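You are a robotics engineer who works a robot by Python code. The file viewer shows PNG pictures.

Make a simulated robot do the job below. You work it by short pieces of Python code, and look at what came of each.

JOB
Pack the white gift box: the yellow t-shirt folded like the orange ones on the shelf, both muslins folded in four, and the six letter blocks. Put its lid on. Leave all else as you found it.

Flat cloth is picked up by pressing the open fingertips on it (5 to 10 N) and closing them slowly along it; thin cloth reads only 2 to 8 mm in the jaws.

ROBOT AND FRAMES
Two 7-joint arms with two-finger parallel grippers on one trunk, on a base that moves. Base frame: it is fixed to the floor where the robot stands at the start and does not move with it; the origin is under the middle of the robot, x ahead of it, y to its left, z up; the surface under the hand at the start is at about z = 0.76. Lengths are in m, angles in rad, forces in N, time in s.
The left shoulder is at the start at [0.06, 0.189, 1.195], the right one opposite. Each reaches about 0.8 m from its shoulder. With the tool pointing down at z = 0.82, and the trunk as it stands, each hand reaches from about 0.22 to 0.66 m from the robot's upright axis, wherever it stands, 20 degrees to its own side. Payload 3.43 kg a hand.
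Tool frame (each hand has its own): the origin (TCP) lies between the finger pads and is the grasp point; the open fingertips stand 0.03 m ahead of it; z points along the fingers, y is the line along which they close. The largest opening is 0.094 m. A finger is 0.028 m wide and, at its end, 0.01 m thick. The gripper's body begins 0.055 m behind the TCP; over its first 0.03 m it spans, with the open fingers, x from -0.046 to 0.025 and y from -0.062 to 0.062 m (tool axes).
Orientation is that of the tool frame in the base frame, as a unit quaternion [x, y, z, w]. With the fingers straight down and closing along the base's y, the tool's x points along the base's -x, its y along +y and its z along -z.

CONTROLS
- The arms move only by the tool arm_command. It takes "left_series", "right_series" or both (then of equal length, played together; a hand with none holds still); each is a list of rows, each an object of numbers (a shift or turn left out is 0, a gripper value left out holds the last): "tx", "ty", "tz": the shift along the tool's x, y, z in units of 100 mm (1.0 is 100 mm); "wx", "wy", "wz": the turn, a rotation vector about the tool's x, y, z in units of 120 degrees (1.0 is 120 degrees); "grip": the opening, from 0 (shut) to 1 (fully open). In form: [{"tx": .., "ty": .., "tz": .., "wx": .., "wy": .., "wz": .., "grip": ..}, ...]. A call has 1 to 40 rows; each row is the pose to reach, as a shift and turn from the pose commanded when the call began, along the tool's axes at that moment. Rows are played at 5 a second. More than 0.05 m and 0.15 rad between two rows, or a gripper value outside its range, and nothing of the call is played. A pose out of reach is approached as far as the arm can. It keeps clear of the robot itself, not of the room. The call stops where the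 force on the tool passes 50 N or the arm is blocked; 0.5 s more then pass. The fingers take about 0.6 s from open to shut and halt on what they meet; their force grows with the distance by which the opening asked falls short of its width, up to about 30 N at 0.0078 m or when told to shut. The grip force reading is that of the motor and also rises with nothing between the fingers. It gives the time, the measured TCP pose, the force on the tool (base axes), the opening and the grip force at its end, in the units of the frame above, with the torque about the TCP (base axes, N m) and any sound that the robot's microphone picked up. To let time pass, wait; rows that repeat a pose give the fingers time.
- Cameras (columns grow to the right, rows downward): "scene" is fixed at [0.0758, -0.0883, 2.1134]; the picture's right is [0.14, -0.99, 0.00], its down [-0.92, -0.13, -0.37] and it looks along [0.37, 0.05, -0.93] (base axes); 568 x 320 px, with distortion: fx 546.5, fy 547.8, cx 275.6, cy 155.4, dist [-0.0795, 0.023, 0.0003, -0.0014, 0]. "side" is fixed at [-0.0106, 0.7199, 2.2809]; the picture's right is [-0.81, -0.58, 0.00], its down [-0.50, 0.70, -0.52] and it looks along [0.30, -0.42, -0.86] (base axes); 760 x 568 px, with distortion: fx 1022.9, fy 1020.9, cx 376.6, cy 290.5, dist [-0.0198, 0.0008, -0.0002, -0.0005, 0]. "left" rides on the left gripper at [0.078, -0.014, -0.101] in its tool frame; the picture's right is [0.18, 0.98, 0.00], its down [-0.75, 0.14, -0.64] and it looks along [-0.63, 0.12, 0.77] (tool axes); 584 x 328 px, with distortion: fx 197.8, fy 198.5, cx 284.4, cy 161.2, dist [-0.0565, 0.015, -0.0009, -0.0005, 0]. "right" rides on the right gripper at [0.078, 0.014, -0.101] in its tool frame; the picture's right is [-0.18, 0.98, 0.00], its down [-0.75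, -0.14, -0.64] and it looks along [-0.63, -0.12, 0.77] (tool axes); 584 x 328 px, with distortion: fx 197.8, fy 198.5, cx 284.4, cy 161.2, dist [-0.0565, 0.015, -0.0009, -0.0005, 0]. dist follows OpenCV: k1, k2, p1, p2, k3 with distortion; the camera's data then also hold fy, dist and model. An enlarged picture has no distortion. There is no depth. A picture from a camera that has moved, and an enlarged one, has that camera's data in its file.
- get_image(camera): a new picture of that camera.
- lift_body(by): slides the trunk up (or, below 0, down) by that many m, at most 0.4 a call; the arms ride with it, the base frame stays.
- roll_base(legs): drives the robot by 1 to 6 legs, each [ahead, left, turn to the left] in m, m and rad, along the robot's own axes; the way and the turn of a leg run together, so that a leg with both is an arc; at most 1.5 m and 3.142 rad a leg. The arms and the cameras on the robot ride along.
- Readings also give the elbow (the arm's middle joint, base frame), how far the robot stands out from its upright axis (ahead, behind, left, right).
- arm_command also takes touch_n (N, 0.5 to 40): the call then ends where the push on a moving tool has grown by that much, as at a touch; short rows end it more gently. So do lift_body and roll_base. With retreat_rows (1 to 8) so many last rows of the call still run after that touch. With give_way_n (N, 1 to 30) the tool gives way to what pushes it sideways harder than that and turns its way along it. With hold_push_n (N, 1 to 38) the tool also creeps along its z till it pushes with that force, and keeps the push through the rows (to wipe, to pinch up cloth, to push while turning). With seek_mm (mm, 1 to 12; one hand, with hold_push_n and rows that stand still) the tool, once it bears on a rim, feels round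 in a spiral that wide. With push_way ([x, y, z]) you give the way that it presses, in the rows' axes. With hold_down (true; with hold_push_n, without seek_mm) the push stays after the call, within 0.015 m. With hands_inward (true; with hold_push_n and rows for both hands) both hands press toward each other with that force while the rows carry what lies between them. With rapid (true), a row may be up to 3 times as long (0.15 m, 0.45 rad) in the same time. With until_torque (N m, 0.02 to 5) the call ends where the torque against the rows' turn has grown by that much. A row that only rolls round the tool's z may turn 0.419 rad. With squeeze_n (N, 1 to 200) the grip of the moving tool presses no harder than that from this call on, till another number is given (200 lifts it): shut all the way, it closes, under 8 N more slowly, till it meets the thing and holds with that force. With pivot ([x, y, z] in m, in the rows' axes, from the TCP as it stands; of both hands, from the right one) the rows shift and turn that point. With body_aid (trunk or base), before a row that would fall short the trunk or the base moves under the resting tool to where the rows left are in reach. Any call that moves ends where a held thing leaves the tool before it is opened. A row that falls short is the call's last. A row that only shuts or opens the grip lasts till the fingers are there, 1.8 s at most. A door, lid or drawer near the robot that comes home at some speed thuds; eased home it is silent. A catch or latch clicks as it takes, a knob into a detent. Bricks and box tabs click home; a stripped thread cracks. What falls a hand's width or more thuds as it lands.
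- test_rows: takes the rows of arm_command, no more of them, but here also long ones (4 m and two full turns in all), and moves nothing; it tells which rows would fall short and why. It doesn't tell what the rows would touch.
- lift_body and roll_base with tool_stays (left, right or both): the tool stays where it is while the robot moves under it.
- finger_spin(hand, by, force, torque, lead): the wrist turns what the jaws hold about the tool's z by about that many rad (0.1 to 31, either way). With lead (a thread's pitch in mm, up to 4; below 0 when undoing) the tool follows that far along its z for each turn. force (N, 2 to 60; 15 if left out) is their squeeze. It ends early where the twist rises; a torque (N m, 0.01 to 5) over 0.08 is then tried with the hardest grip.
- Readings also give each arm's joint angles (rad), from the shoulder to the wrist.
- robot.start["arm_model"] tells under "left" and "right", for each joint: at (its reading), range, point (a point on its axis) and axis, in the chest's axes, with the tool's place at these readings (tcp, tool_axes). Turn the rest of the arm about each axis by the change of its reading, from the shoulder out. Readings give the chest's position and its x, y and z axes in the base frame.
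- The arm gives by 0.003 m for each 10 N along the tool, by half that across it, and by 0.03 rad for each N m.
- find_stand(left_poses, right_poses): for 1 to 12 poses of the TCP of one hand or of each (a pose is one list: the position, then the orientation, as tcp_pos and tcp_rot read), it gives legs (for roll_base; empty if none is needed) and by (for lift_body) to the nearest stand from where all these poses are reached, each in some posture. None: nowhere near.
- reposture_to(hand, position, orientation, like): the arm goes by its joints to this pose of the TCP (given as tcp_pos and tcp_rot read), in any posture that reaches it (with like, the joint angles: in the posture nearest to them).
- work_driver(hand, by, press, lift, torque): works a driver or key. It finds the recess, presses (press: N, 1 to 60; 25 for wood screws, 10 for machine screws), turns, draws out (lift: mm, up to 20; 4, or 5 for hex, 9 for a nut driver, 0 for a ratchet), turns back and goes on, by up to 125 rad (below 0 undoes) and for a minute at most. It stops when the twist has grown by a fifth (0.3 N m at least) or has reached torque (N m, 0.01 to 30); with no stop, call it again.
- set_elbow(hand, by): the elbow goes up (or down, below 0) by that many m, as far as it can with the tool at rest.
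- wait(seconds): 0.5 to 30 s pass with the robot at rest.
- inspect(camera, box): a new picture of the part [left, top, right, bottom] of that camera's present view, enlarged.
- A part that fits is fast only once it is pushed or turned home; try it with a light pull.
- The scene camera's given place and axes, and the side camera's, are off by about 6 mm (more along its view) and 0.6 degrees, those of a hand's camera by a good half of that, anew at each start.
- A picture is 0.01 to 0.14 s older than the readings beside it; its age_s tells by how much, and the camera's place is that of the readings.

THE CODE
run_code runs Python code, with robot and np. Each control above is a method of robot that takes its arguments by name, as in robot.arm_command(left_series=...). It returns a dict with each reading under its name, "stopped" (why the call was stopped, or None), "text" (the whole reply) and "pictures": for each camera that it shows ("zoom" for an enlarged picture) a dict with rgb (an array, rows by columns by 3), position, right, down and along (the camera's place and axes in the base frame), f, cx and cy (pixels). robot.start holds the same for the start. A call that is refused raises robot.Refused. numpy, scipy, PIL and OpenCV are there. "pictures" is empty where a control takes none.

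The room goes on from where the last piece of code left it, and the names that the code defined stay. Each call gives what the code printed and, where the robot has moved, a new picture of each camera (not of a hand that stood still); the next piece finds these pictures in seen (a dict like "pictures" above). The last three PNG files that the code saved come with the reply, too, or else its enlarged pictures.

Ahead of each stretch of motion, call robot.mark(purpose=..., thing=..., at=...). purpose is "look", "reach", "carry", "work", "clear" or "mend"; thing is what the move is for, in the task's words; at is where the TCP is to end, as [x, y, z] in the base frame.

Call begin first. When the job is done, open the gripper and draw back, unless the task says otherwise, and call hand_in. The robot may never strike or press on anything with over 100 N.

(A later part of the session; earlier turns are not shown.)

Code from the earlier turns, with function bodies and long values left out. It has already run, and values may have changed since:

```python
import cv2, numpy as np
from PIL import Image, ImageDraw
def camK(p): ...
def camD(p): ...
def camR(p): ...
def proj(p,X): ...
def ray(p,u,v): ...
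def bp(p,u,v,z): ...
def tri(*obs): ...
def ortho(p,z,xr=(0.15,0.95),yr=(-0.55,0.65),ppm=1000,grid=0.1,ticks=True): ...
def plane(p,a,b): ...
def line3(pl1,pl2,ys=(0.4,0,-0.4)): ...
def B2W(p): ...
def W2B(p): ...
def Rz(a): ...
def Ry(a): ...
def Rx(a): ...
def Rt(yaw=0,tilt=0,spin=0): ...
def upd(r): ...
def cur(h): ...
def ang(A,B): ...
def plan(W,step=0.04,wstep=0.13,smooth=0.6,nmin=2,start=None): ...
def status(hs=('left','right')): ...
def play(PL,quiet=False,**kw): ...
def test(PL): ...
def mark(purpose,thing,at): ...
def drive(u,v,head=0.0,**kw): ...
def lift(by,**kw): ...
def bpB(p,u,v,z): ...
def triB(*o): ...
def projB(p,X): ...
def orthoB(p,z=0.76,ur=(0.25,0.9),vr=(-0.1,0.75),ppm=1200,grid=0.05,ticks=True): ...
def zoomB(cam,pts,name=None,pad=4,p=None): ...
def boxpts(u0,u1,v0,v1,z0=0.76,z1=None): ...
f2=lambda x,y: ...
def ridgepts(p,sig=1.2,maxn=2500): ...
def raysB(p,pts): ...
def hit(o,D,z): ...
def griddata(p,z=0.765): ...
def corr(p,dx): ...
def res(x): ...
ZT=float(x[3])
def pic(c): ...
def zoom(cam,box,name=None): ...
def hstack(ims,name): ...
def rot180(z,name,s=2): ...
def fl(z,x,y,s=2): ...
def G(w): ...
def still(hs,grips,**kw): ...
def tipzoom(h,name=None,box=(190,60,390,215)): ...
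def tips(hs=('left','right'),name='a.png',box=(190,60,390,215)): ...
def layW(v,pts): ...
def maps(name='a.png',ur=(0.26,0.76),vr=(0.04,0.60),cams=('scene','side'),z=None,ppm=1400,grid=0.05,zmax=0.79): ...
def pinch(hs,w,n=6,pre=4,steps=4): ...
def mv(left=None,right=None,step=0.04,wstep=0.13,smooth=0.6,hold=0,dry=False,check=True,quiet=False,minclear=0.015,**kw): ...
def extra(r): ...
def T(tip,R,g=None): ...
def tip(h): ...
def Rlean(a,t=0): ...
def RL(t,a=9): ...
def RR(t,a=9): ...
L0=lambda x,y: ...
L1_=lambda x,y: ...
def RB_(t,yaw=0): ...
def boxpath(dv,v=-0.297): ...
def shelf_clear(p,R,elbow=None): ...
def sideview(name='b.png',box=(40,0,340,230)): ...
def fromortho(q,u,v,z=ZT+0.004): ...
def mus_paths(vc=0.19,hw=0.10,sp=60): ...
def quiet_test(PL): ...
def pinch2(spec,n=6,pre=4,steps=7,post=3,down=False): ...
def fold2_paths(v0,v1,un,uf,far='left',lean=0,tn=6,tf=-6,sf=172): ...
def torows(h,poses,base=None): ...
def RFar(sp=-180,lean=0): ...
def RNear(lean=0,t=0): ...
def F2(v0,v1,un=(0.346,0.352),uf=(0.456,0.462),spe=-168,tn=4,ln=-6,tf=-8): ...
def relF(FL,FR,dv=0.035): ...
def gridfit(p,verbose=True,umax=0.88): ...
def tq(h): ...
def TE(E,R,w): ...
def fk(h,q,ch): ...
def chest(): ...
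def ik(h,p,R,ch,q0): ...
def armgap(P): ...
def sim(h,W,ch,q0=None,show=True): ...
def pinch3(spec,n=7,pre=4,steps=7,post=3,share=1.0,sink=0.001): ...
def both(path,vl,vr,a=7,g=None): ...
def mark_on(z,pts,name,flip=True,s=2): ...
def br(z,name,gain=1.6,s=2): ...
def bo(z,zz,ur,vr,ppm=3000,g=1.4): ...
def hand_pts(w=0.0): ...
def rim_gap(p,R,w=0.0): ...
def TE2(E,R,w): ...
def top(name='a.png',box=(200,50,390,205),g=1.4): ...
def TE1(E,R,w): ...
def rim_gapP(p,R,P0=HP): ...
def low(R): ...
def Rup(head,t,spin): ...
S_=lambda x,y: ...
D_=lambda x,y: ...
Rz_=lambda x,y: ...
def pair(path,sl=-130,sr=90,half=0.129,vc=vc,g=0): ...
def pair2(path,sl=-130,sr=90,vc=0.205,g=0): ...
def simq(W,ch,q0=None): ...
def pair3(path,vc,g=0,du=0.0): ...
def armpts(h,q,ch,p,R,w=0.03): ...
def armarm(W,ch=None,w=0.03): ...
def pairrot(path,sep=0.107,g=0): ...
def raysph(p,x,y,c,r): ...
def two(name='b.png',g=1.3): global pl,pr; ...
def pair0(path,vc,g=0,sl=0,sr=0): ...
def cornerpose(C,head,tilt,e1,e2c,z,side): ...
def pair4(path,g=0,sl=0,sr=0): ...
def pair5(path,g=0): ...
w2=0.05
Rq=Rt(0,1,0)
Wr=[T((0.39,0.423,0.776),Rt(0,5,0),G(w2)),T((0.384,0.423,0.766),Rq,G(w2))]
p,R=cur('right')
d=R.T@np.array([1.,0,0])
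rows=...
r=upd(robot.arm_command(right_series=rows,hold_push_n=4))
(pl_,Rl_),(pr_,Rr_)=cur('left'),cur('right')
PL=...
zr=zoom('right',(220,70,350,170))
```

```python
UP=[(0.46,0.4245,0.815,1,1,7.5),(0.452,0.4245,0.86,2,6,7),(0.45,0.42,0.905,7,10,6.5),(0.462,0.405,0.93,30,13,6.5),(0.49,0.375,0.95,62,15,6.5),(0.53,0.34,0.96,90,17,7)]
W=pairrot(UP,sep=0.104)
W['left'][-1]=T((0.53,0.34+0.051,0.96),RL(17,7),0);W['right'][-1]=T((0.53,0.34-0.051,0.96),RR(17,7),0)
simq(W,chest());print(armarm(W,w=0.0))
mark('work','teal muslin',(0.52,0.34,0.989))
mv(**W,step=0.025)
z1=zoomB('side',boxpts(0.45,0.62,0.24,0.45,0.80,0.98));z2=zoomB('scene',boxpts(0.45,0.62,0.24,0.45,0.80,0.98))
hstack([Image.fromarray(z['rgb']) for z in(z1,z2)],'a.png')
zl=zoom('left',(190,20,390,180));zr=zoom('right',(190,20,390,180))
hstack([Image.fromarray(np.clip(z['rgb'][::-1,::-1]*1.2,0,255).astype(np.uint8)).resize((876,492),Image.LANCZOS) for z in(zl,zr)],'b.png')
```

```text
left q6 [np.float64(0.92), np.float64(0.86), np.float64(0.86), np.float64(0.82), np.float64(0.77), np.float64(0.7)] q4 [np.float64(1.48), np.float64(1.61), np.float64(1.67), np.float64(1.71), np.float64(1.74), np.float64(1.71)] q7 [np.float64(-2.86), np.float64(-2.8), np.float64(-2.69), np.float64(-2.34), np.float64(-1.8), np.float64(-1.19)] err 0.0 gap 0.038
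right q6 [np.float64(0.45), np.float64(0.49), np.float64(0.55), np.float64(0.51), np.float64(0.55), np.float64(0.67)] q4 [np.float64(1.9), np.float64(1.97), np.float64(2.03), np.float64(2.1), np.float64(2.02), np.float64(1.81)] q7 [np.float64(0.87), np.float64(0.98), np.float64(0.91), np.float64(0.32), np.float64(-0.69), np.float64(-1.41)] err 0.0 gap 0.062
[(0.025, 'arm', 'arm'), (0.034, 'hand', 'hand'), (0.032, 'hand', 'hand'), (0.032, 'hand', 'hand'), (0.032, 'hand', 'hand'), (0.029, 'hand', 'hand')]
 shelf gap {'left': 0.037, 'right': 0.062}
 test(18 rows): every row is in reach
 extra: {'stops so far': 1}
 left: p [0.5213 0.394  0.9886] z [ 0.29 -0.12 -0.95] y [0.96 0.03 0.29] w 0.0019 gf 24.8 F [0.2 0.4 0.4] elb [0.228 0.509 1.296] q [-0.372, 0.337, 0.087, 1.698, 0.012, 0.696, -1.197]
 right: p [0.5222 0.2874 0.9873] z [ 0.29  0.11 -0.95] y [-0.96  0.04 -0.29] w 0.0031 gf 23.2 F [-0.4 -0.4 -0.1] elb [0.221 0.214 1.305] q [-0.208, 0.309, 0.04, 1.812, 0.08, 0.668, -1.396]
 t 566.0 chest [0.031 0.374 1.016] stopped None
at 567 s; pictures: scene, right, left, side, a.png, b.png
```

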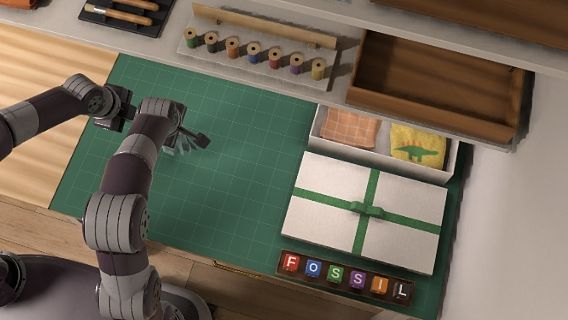

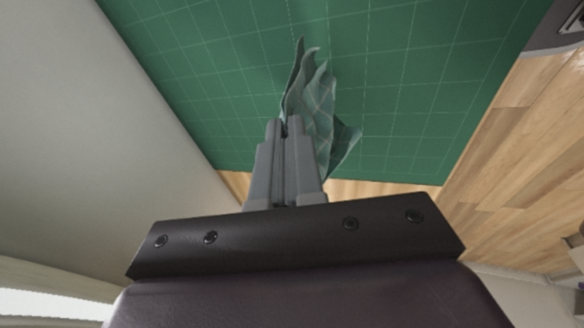

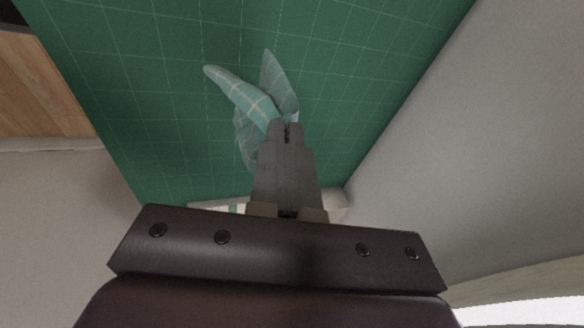

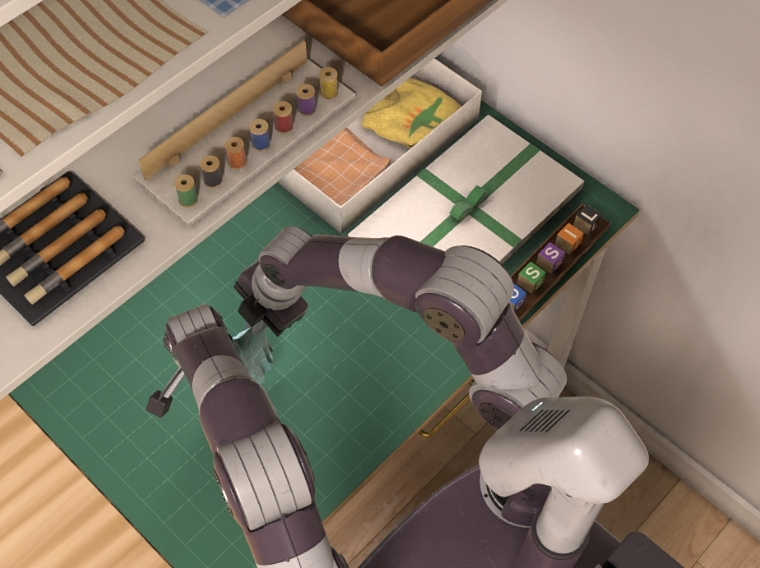

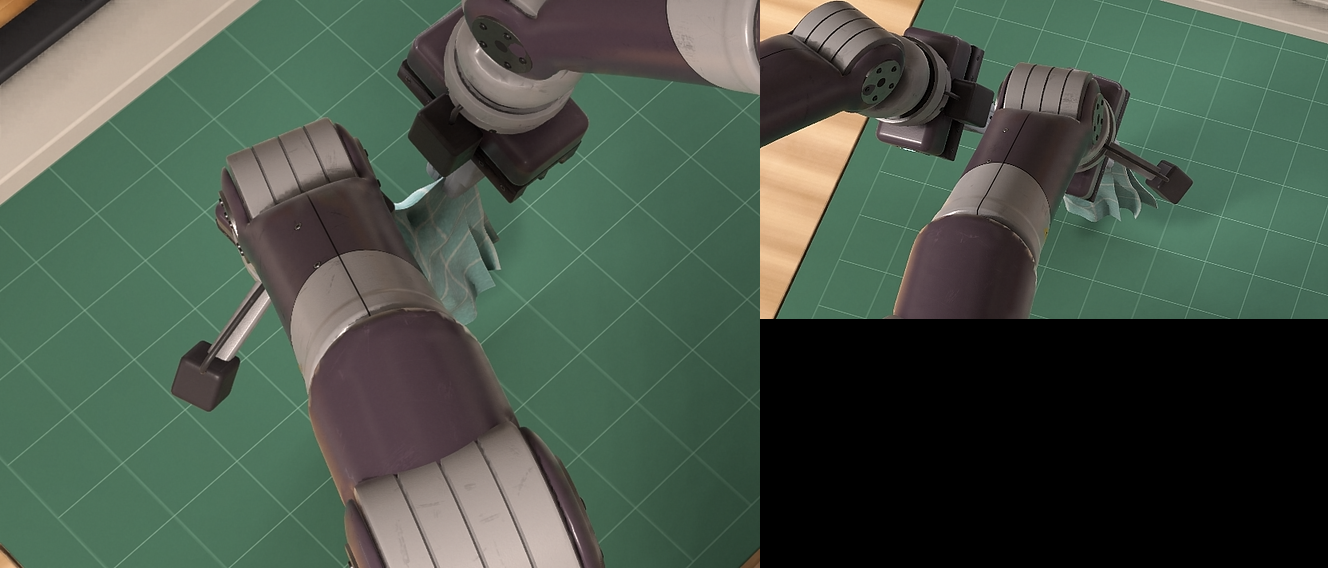

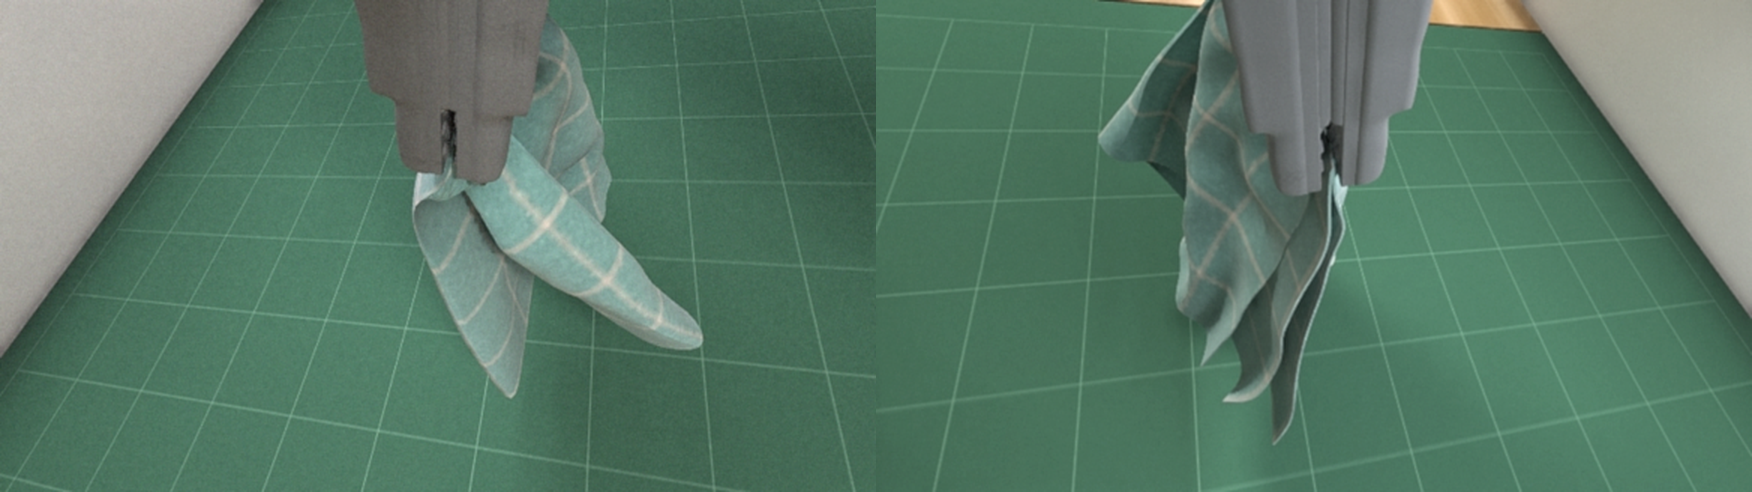

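```python
pl=pic('left');pr=pic('right');tl=tip('left');tr=tip('right')
for r_ in(0.12,0.135): print(r_,'near leg',raysph(pl,204,67,tl,r_)-tl.round(3),'far leg',raysph(pl,267,48,tl,r_)-tl.round(3),'right corners',raysph(pr,303,35,tr,r_)-tr.round(3),raysph(pr,328,60,tr,r_)-tr.round(3))
mark('carry','teal muslin',(0.70,-0.106,0.83))
drive(0.014,-0.058);print(tip('left'),tip('right'),chest())
IN2=[(0.585,0,0.958,34),(0.655,0,0.944,48),(0.70,0,0.933,54),(0.745,0,0.927,58),(0.80,0,0.921,62),(0.835,0,0.919,65),(0.857,0,0.918,67)]
W=both(IN2,-0.055,-0.157,7,0);simq(W,chest());print(armarm(W,w=0))
mv(**W,step=0.03,dry=True)
```

```text
0.12 near leg [-0.054 -0.001 -0.107] far leg [ 0.012  0.021 -0.117] right corners [ 0.006 -0.032 -0.116] [-0.018 -0.002 -0.119]
0.135 near leg [-0.054 -0.008 -0.123] far leg [ 0.016  0.016 -0.133] right corners [ 0.01  -0.028 -0.132] [-0.015  0.003 -0.134]
 extra: {'stops so far': 1}
 base [ 0.0122 -0.0653  0.    ] -0.42 None
[ 0.51505509 -0.0490699   0.96013221] [ 0.5147458  -0.14883099  0.95930398] (np.float64(0.015216959481198224), np.float64(-0.06228839493956776), np.float64(1.0154999999999998), np.float64(-0.19249396619225048))
left q6 [np.float64(0.37), np.float64(0.25), np.float64(0.24), np.float64(0.24), np.float64(0.24), np.float64(0.25), np.float64(0.3)] q4 [np.float64(1.64), np.float64(1.14), np.float64(0.82), np.float64(0.63), np.float64(0.5), np.float64(0.45), np.float64(0.4)] q7 [np.float64(-0.87), np.float64(-0.31), np.float64(-0.15), np.float64(-0.13), np.float64(-0.19), np.float64(-0.29), np.float64(-0.52)] err 0.0 gap 0.017
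right q6 [np.float64(0.29), np.float64(0.11), np.float64(0.11), np.float64(0.12), np.float64(0.12), np.float64(0.13), np.float64(0.14)] q4 [np.float64(1.8), np.float64(1.21), np.float64(0.79), np.float64(0.56), np.float64(0.41), np.float64(0.34), np.float64(0.34)] q7 [np.float64(-1.34), np.float64(-0.85), np.float64(-0.69), np.float64(-0.66), np.float64(-0.67), np.float64(-0.69), np.float64(-0.74)] err 0.0 gap 0.017
[(0.025, 'hand', 'hand'), (0.021, 'hand', 'hand'), (0.019, 'hand', 'hand'), (0.018, 'hand', 'hand'), (0.016, 'hand', 'hand'), (0.015, 'hand', 'hand'), (0.014, 'hand', 'hand')]
 shelf gap {'left': 0.016, 'right': 0.016}
 test(13 rows): every row is in reach
at 571 s; pictures: scene, right, left, side
```

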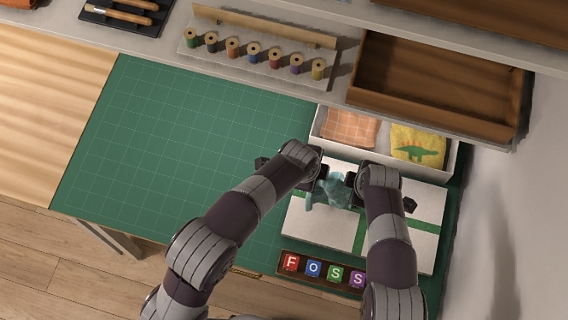

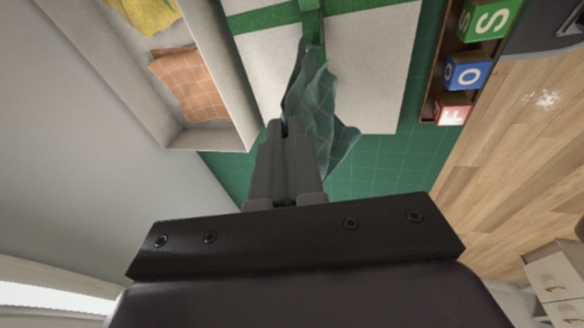

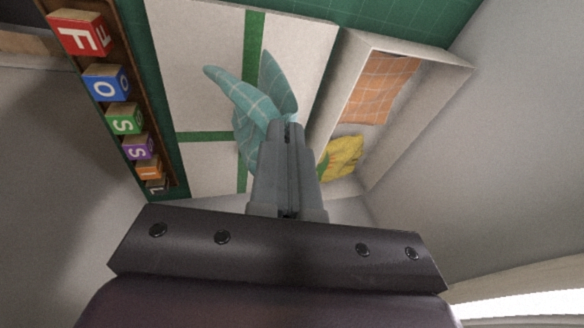

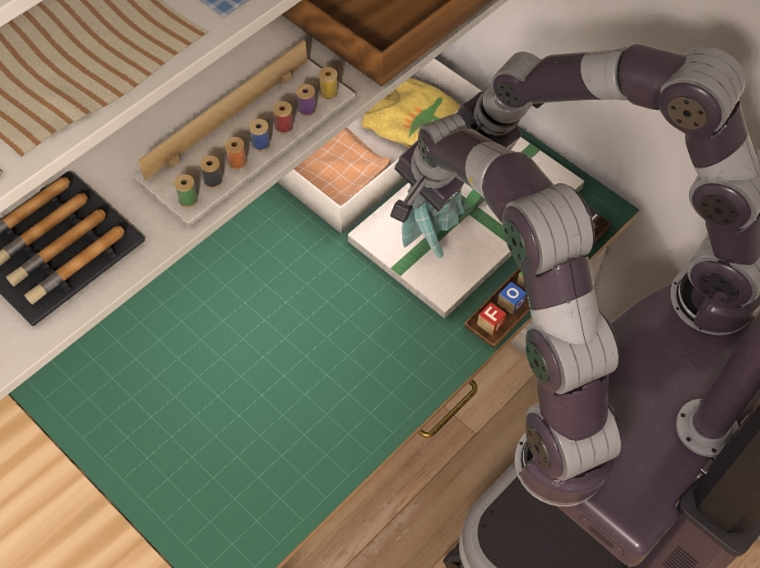

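```python
VL,VR=-0.0535,-0.157
W=both(IN2,VL,VR,7,0)
mv(**W,step=0.03,minclear=0.014)
print(tip('left'),tip('right'))
two()
```

```text
shelf gap {'left': 0.016, 'right': 0.016}
 test(13 rows): every row is in reach
 extra: {'stops so far': 1}
 left: p [ 0.8308 -0.0516  0.9296] z [ 0.92 -0.05 -0.39] y [0.39 0.11 0.91] w 0.0019 gf 24.4 F [ 0.1 -0.5  0.7] elb [0.38  0.036 1.05 ] q [-0.286, 1.415, -0.119, 0.545, -1.028, 0.253, -0.328]
 right: p [ 0.8297 -0.1577  0.9299] z [ 0.92  0.05 -0.39] y [-0.39  0.11 -0.91] w 0.0029 gf 22.6 F [-0.5 -0.1  0. ] elb [ 0.373 -0.206  1.065] q [-0.15, 1.112, 0.379, 0.403, -0.871, 0.117, -0.532]
 t 574.5 chest [ 0.017 -0.062  1.015] stopped None
[ 0.8584061  -0.05309378  0.91804076] [ 0.85732699 -0.15619757  0.91825792]
at 576 s; pictures: scene, right, left, side, b.png
```

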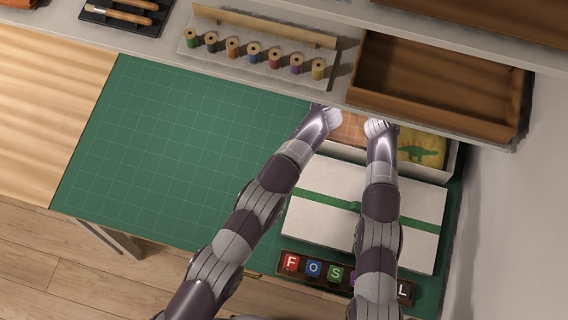

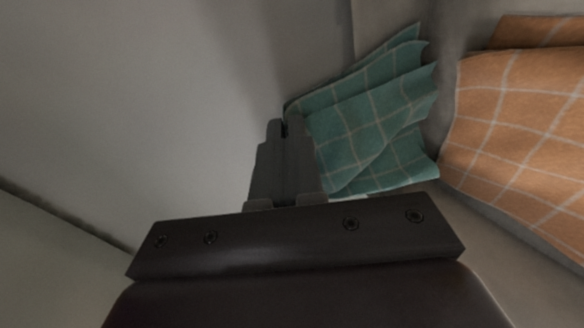

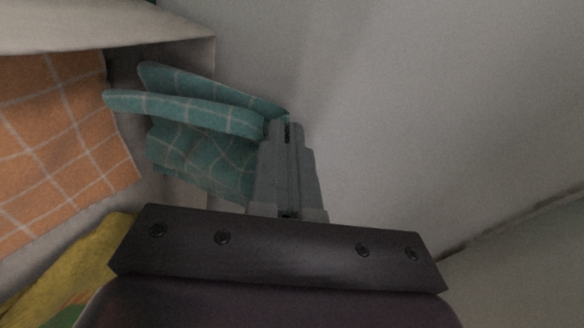

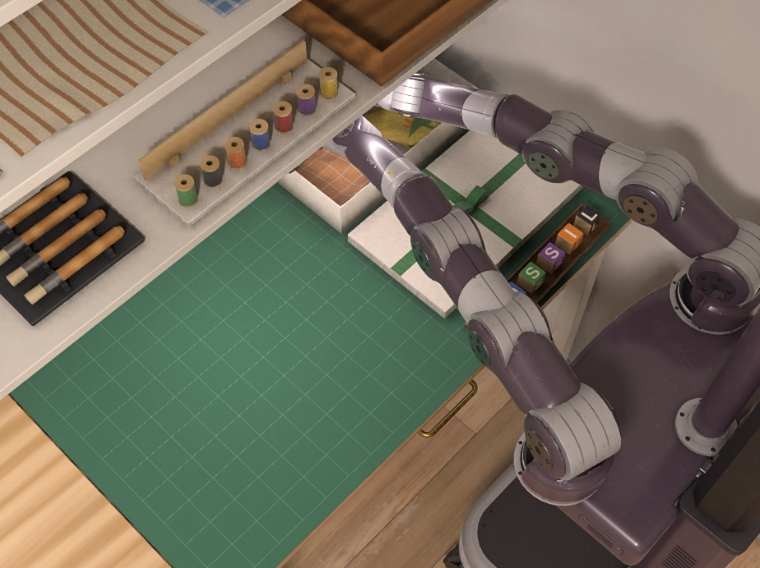

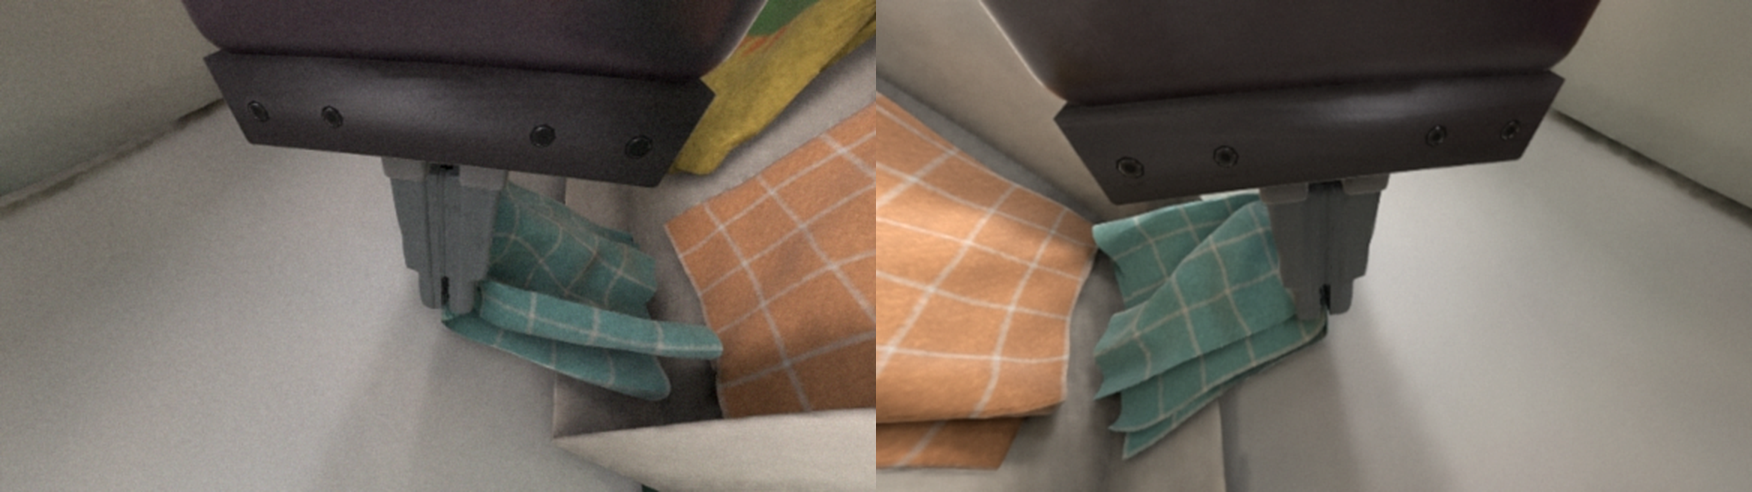

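```python
print(triB((pl,103,97),(pr,438,178)), raysph(pl,140,64,tip('left'),0.135),raysph(pr,420,22,tip('right'),0.135),raysph(pr,437,61,tip('right'),0.13))
LY1=[(0.858,0,0.897,65),(0.838,0,0.887,60),(0.808,0,0.879,55),(0.782,0,0.865,48)]
W=both(LY1,VL,VR,7,0);simq(W,chest())
mv(**W,step=0.025,minclear=0.014,smooth=0.3)
two()
```

```text
(array([ 0.8082, -0.0588,  0.8028]), [0.0015, 0.0015]) [ 0.855 -0.053  0.783] [ 0.86  -0.186  0.787] [ 0.839 -0.16   0.79 ]
left q6 [np.float64(0.34), np.float64(0.27), np.float64(0.24), np.float64(0.28)] q4 [np.float64(0.35), np.float64(0.56), np.float64(0.74), np.float64(0.88)] q7 [np.float64(-0.71), np.float64(-0.57), np.float64(-0.52), np.float64(-0.78)] err 0.0002 gap 0.032
right q6 [np.float64(0.11), np.float64(0.09), np.float64(0.08), np.float64(0.15)] q4 [np.float64(0.5), np.float64(0.72), np.float64(0.94), np.float64(1.05)] q7 [np.float64(-0.6), np.float64(-0.68), np.float64(-0.73), np.float64(-1.23)] err 0.0 gap 0.03
 shelf gap {'left': 0.032, 'right': 0.032}
 test(5 rows): every row is in reach
 extra: {'stops so far': 1}
 left: p [ 0.7582 -0.0503  0.8855] z [ 0.75 -0.07 -0.66] y [0.67 0.09 0.74] w 0.0019 gf 24.1 F [ 0.1 -0.2  0.6] elb [0.361 0.039 1.129] q [-0.293, 1.15, -0.093, 1.037, -0.623, 0.253, -0.675]
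 right: p [ 0.7596 -0.16    0.8842] z [ 0.75  0.08 -0.66] y [-0.67  0.09 -0.74] w 0.0029 gf 23.1 F [-0.5  0.1 -0.2] elb [ 0.363 -0.21   1.146] q [-0.143, 1.082, -0.077, 1.164, -0.194, 0.124, -1.196]
 t 578.3 chest [ 0.017 -0.062  1.015] stopped None
at 579 s; pictures: scene, right, left, side, b.png
```

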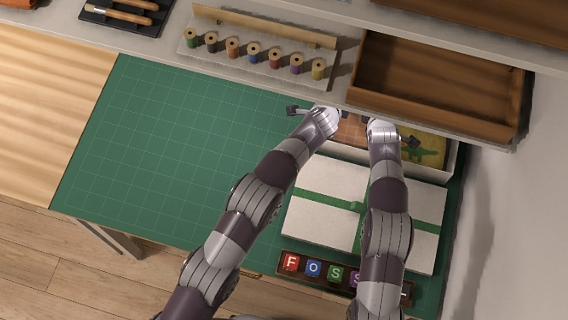

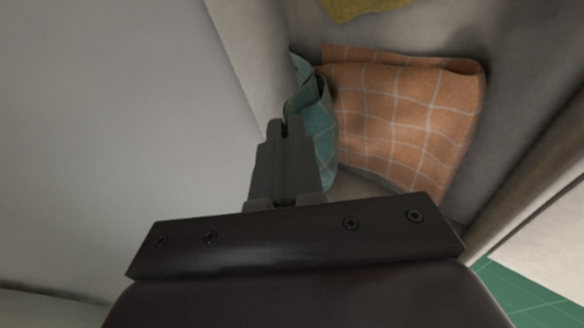

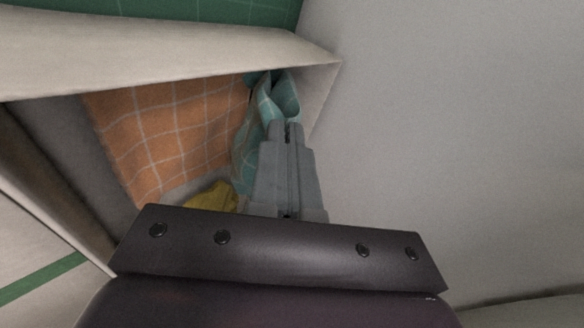

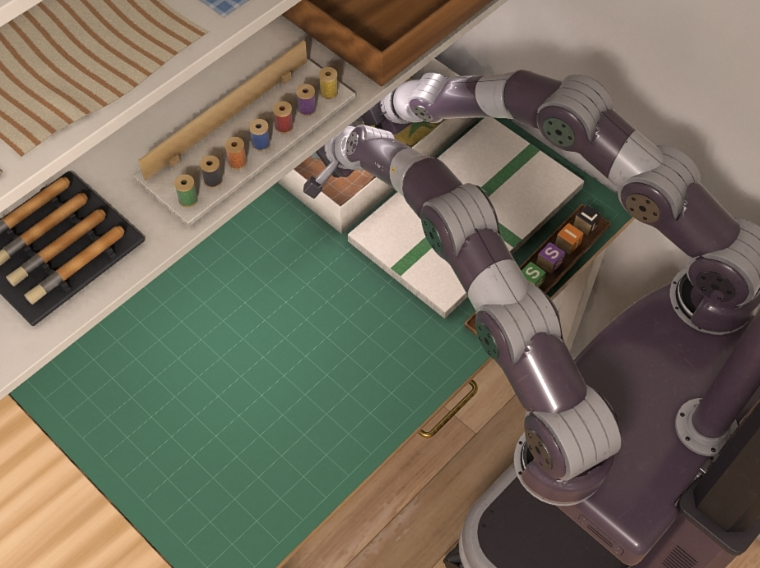

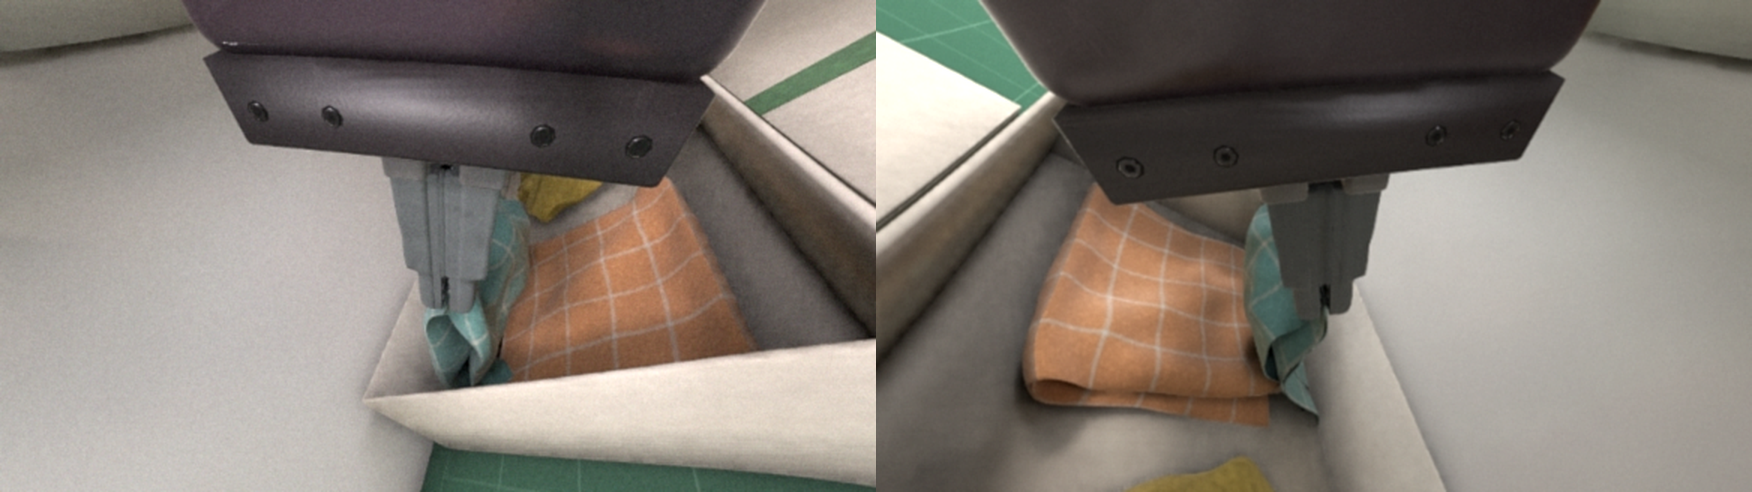

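```python
zl=zoom('left',(215,55,335,175));br(zl,'a.png',1.7)
zr=zoom('right',(255,35,375,195));br(zr,'b.png',1.7)
```

```text
at 579 s; pictures: a.png, b.png
```

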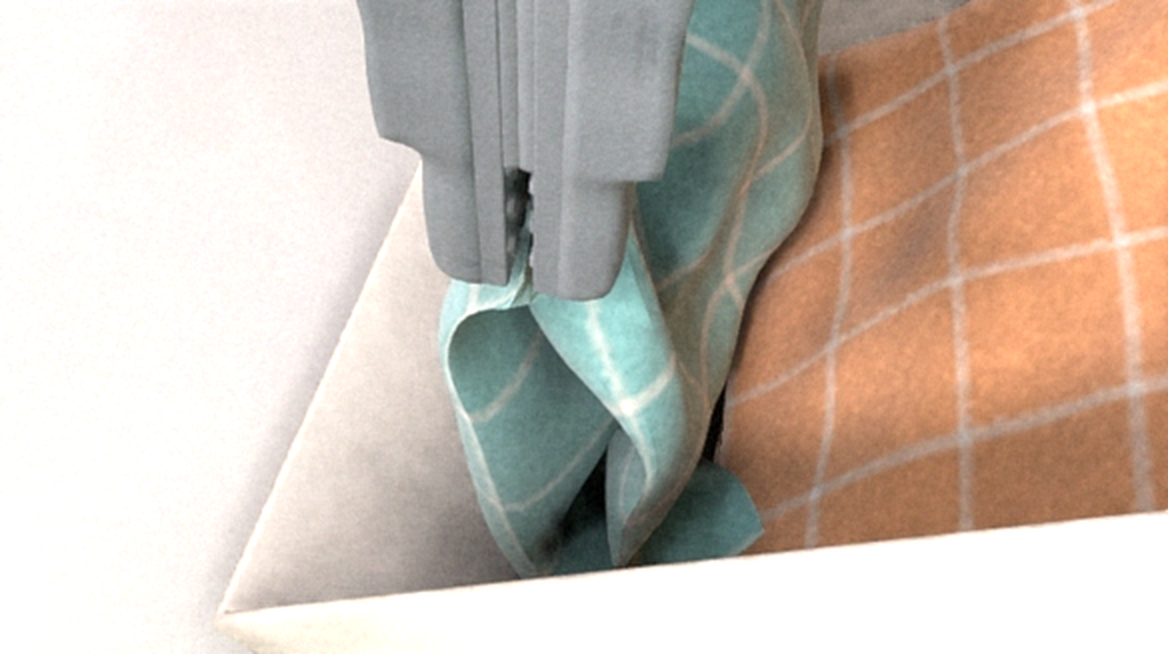

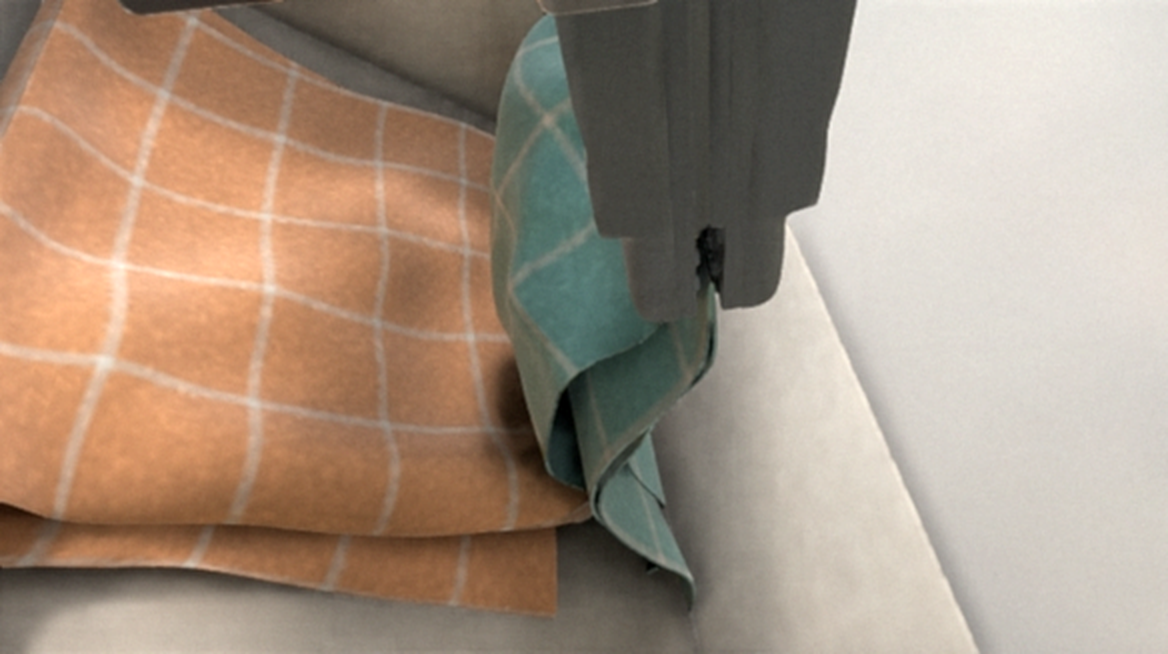

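```python
for x,y in((760,525),(705,462),(615,565),(530,578)):
    print((x,y),[bpB(*fl(zl,x,y),z).round(3) for z in(0.772,0.785,0.80)])
print('peach far edge',bpB(*fl(zl,722,440),0.776).round(3),bpB(*fl(zr,590,515),0.78).round(3),bpB(*fl(zr,556,612),0.769).round(3),'teal right',bpB(*fl(zr,692,608),0.769).round(3))
print('peach F',bpB(pr,486,70,0.78).round(3),bpB(pl,82,97,0.78).round(3))
```

```text
(760, 525) [array([ 0.818, -0.057,  0.772]), array([ 0.807, -0.049,  0.785]), array([ 0.793, -0.041,  0.8  ])]
(705, 462) [array([ 0.836, -0.073,  0.772]), array([ 0.823, -0.064,  0.785]), array([ 0.808, -0.054,  0.8  ])]
(615, 565) [array([ 0.857, -0.052,  0.772]), array([ 0.843, -0.045,  0.785]), array([ 0.826, -0.037,  0.8  ])]
(530, 578) [array([ 0.885, -0.051,  0.772]), array([ 0.868, -0.044,  0.785]), array([ 0.849, -0.036,  0.8  ])]
peach far edge [ 0.828 -0.074  0.776] [ 0.826 -0.165  0.78 ] [ 0.82  -0.183  0.769] teal right [ 0.869 -0.183  0.769]
peach F [ 0.69  -0.173  0.78 ] [ 0.686 -0.049  0.78 ]
at 579 s; pictures: none, as the robot has not moved
```

```python
LY2=[(0.755,0,0.856,41),(0.728,0,0.846,34)]
W=both(LY2,VL,VR,7,0);simq(W,chest());print([rim_gap(*w[:2]) for w in W['left']],[rim_gap(*w[:2]) for w in W['right']])
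mv(**W,step=0.018,minclear=0.014,smooth=0.3)
two()
zl=zoom('left',(235,55,375,175));br(zl,'a.png',1.5)
```

```text
left q6 [np.float64(0.34), np.float64(0.44)] q4 [np.float64(1.07), np.float64(1.11)] q7 [np.float64(-0.98), np.float64(-1.13)] err 0.0 gap 0.02
right q6 [np.float64(0.25), np.float64(0.37)] q4 [np.float64(1.2), np.float64(1.23)] q7 [np.float64(-1.39), np.float64(-1.46)] err 0.0 gap 0.02
[0.0285, 0.0273] [0.0313, 0.04]
 shelf gap {'left': 0.02, 'right': 0.02}
 test(4 rows): every row is in reach
 extra: {'stops so far': 1}
 left: p [ 0.7101 -0.0508  0.8713] z [ 0.55 -0.11 -0.83] y [0.83 0.07 0.55] w 0.0019 gf 24.4 F [ 0.3 -0.1  0.6] elb [0.354 0.044 1.15 ] q [-0.288, 1.093, -0.122, 1.133, -0.134, 0.442, -1.14]
 right: p [ 0.7108 -0.1594  0.871 ] z [ 0.56  0.1  -0.82] y [-0.83  0.07 -0.55] w 0.0029 gf 22.9 F [-0.5 -0.6  0.1] elb [ 0.353 -0.212  1.167] q [-0.14, 1.012, -0.08, 1.241, 0.056, 0.365, -1.442]
 t 580.0 chest [ 0.017 -0.062  1.015] stopped None
at 580 s; pictures: scene, right, left, side, b.png, a.png
```

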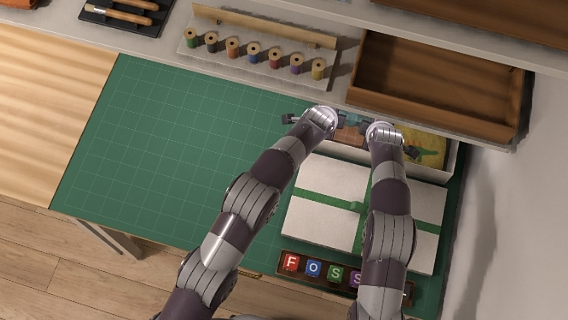

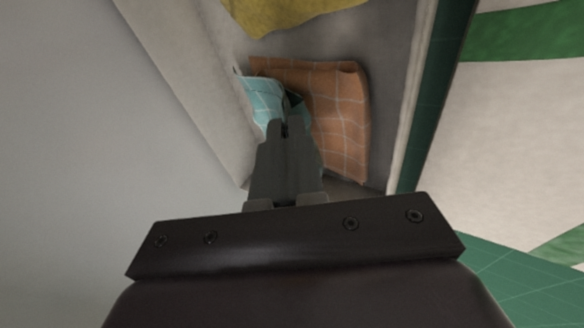

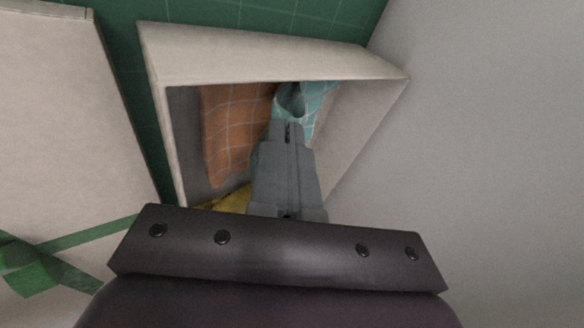

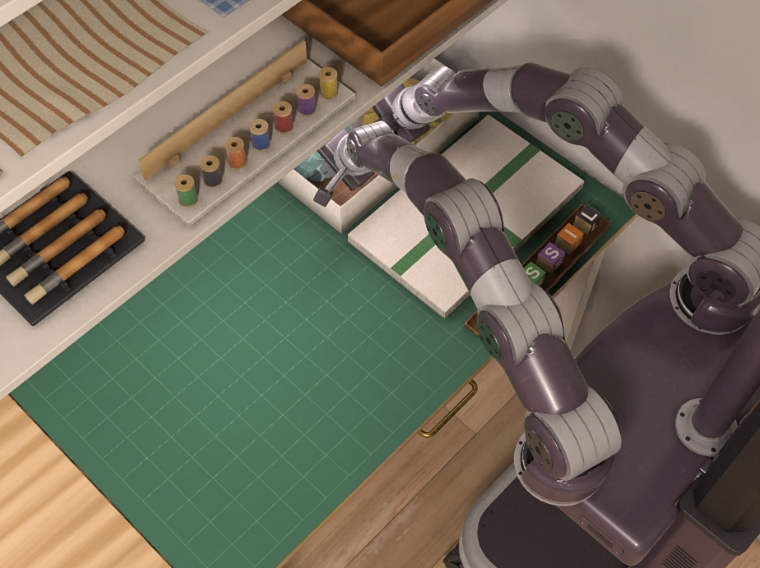

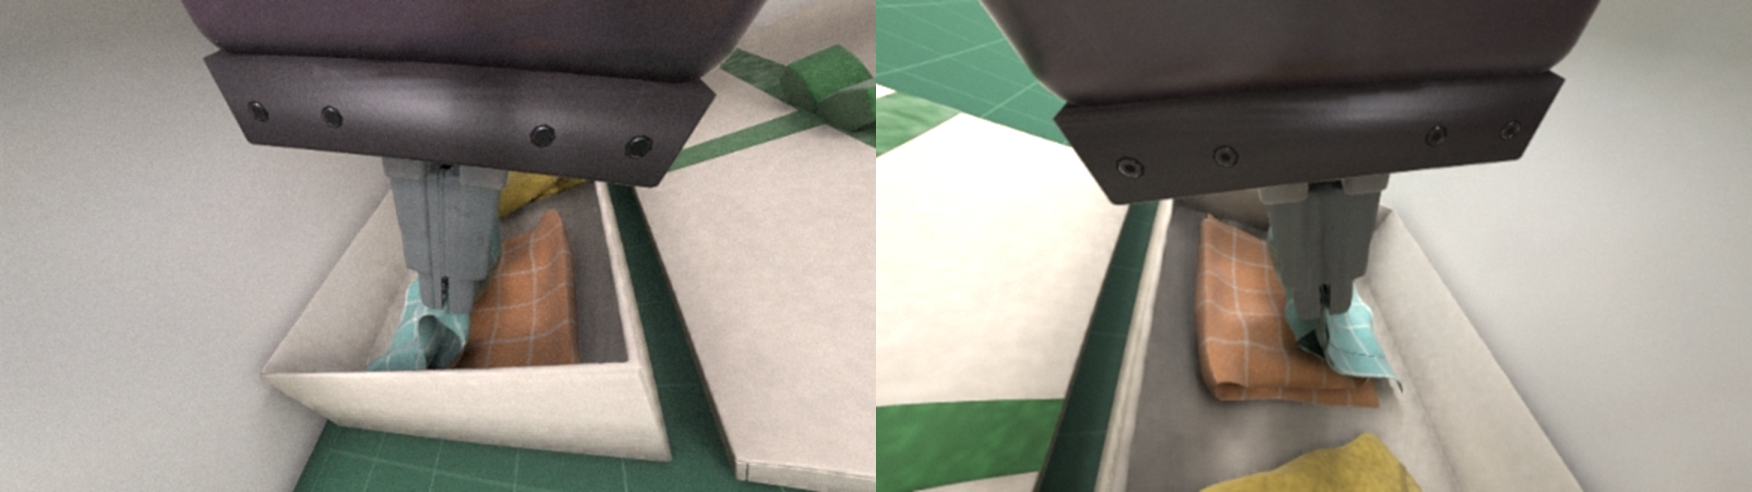

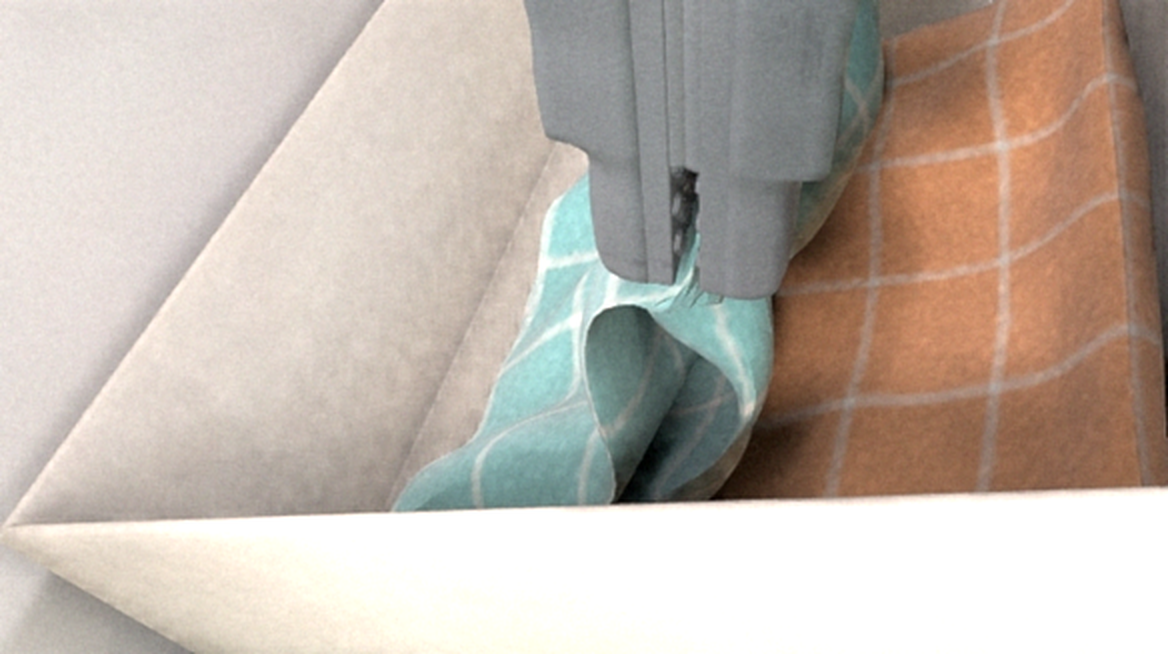

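```python
LY3=[(0.706,0,0.834,28),(0.695,0,0.816,20)]
W=both(LY3,VL,VR,7,0);simq(W,chest());print([rim_gap(*w[:2]) for w in W['left']],[rim_gap(*w[:2],0.012) for w in W['right']])
mv(**W,step=0.015,minclear=0.014,smooth=0.3)
two()
zr=zoom('right',(165,45,345,195));br(zr,'a.png',1.5)
z1=zoomB('side',boxpts(0.66,0.86,-0.20,-0.01,0.77,0.80),'c.png')
```

```text
left q6 [np.float64(0.54), np.float64(0.75)] q4 [np.float64(1.13), np.float64(0.98)] q7 [np.float64(-1.21), np.float64(-1.29)] err 0.0 gap 0.016
right q6 [np.float64(0.47), np.float64(0.68)] q4 [np.float64(1.24), np.float64(1.11)] q7 [np.float64(-1.49), np.float64(-1.5)] err 0.0 gap 0.016
[0.0209, 0.0081] [0.015, 0.0024]
 shelf gap {'left': 0.016, 'right': 0.016}
 test(4 rows): every row is in reach
 extra: {'stops so far': 1}
 left: p [ 0.6854 -0.0495  0.8431] z [ 0.34 -0.11 -0.93] y [0.94 0.04 0.34] w 0.0019 gf 24.0 F [0.5 0.2 0.5] elb [0.365 0.044 1.126] q [-0.276, 1.189, -0.154, 0.995, 0.016, 0.74, -1.276]
 right: p [ 0.6847 -0.1608  0.8445] z [ 0.34  0.12 -0.93] y [-0.94  0.04 -0.34] w 0.0029 gf 23.1 F [-0.3 -0.2 -0.1] elb [ 0.363 -0.214  1.147] q [-0.126, 1.098, -0.11, 1.121, 0.117, 0.674, -1.504]
 t 581.5 chest [ 0.017 -0.062  1.015] stopped None
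at 581 s; pictures: scene, right, left, side, b.png, a.png, c.png
```

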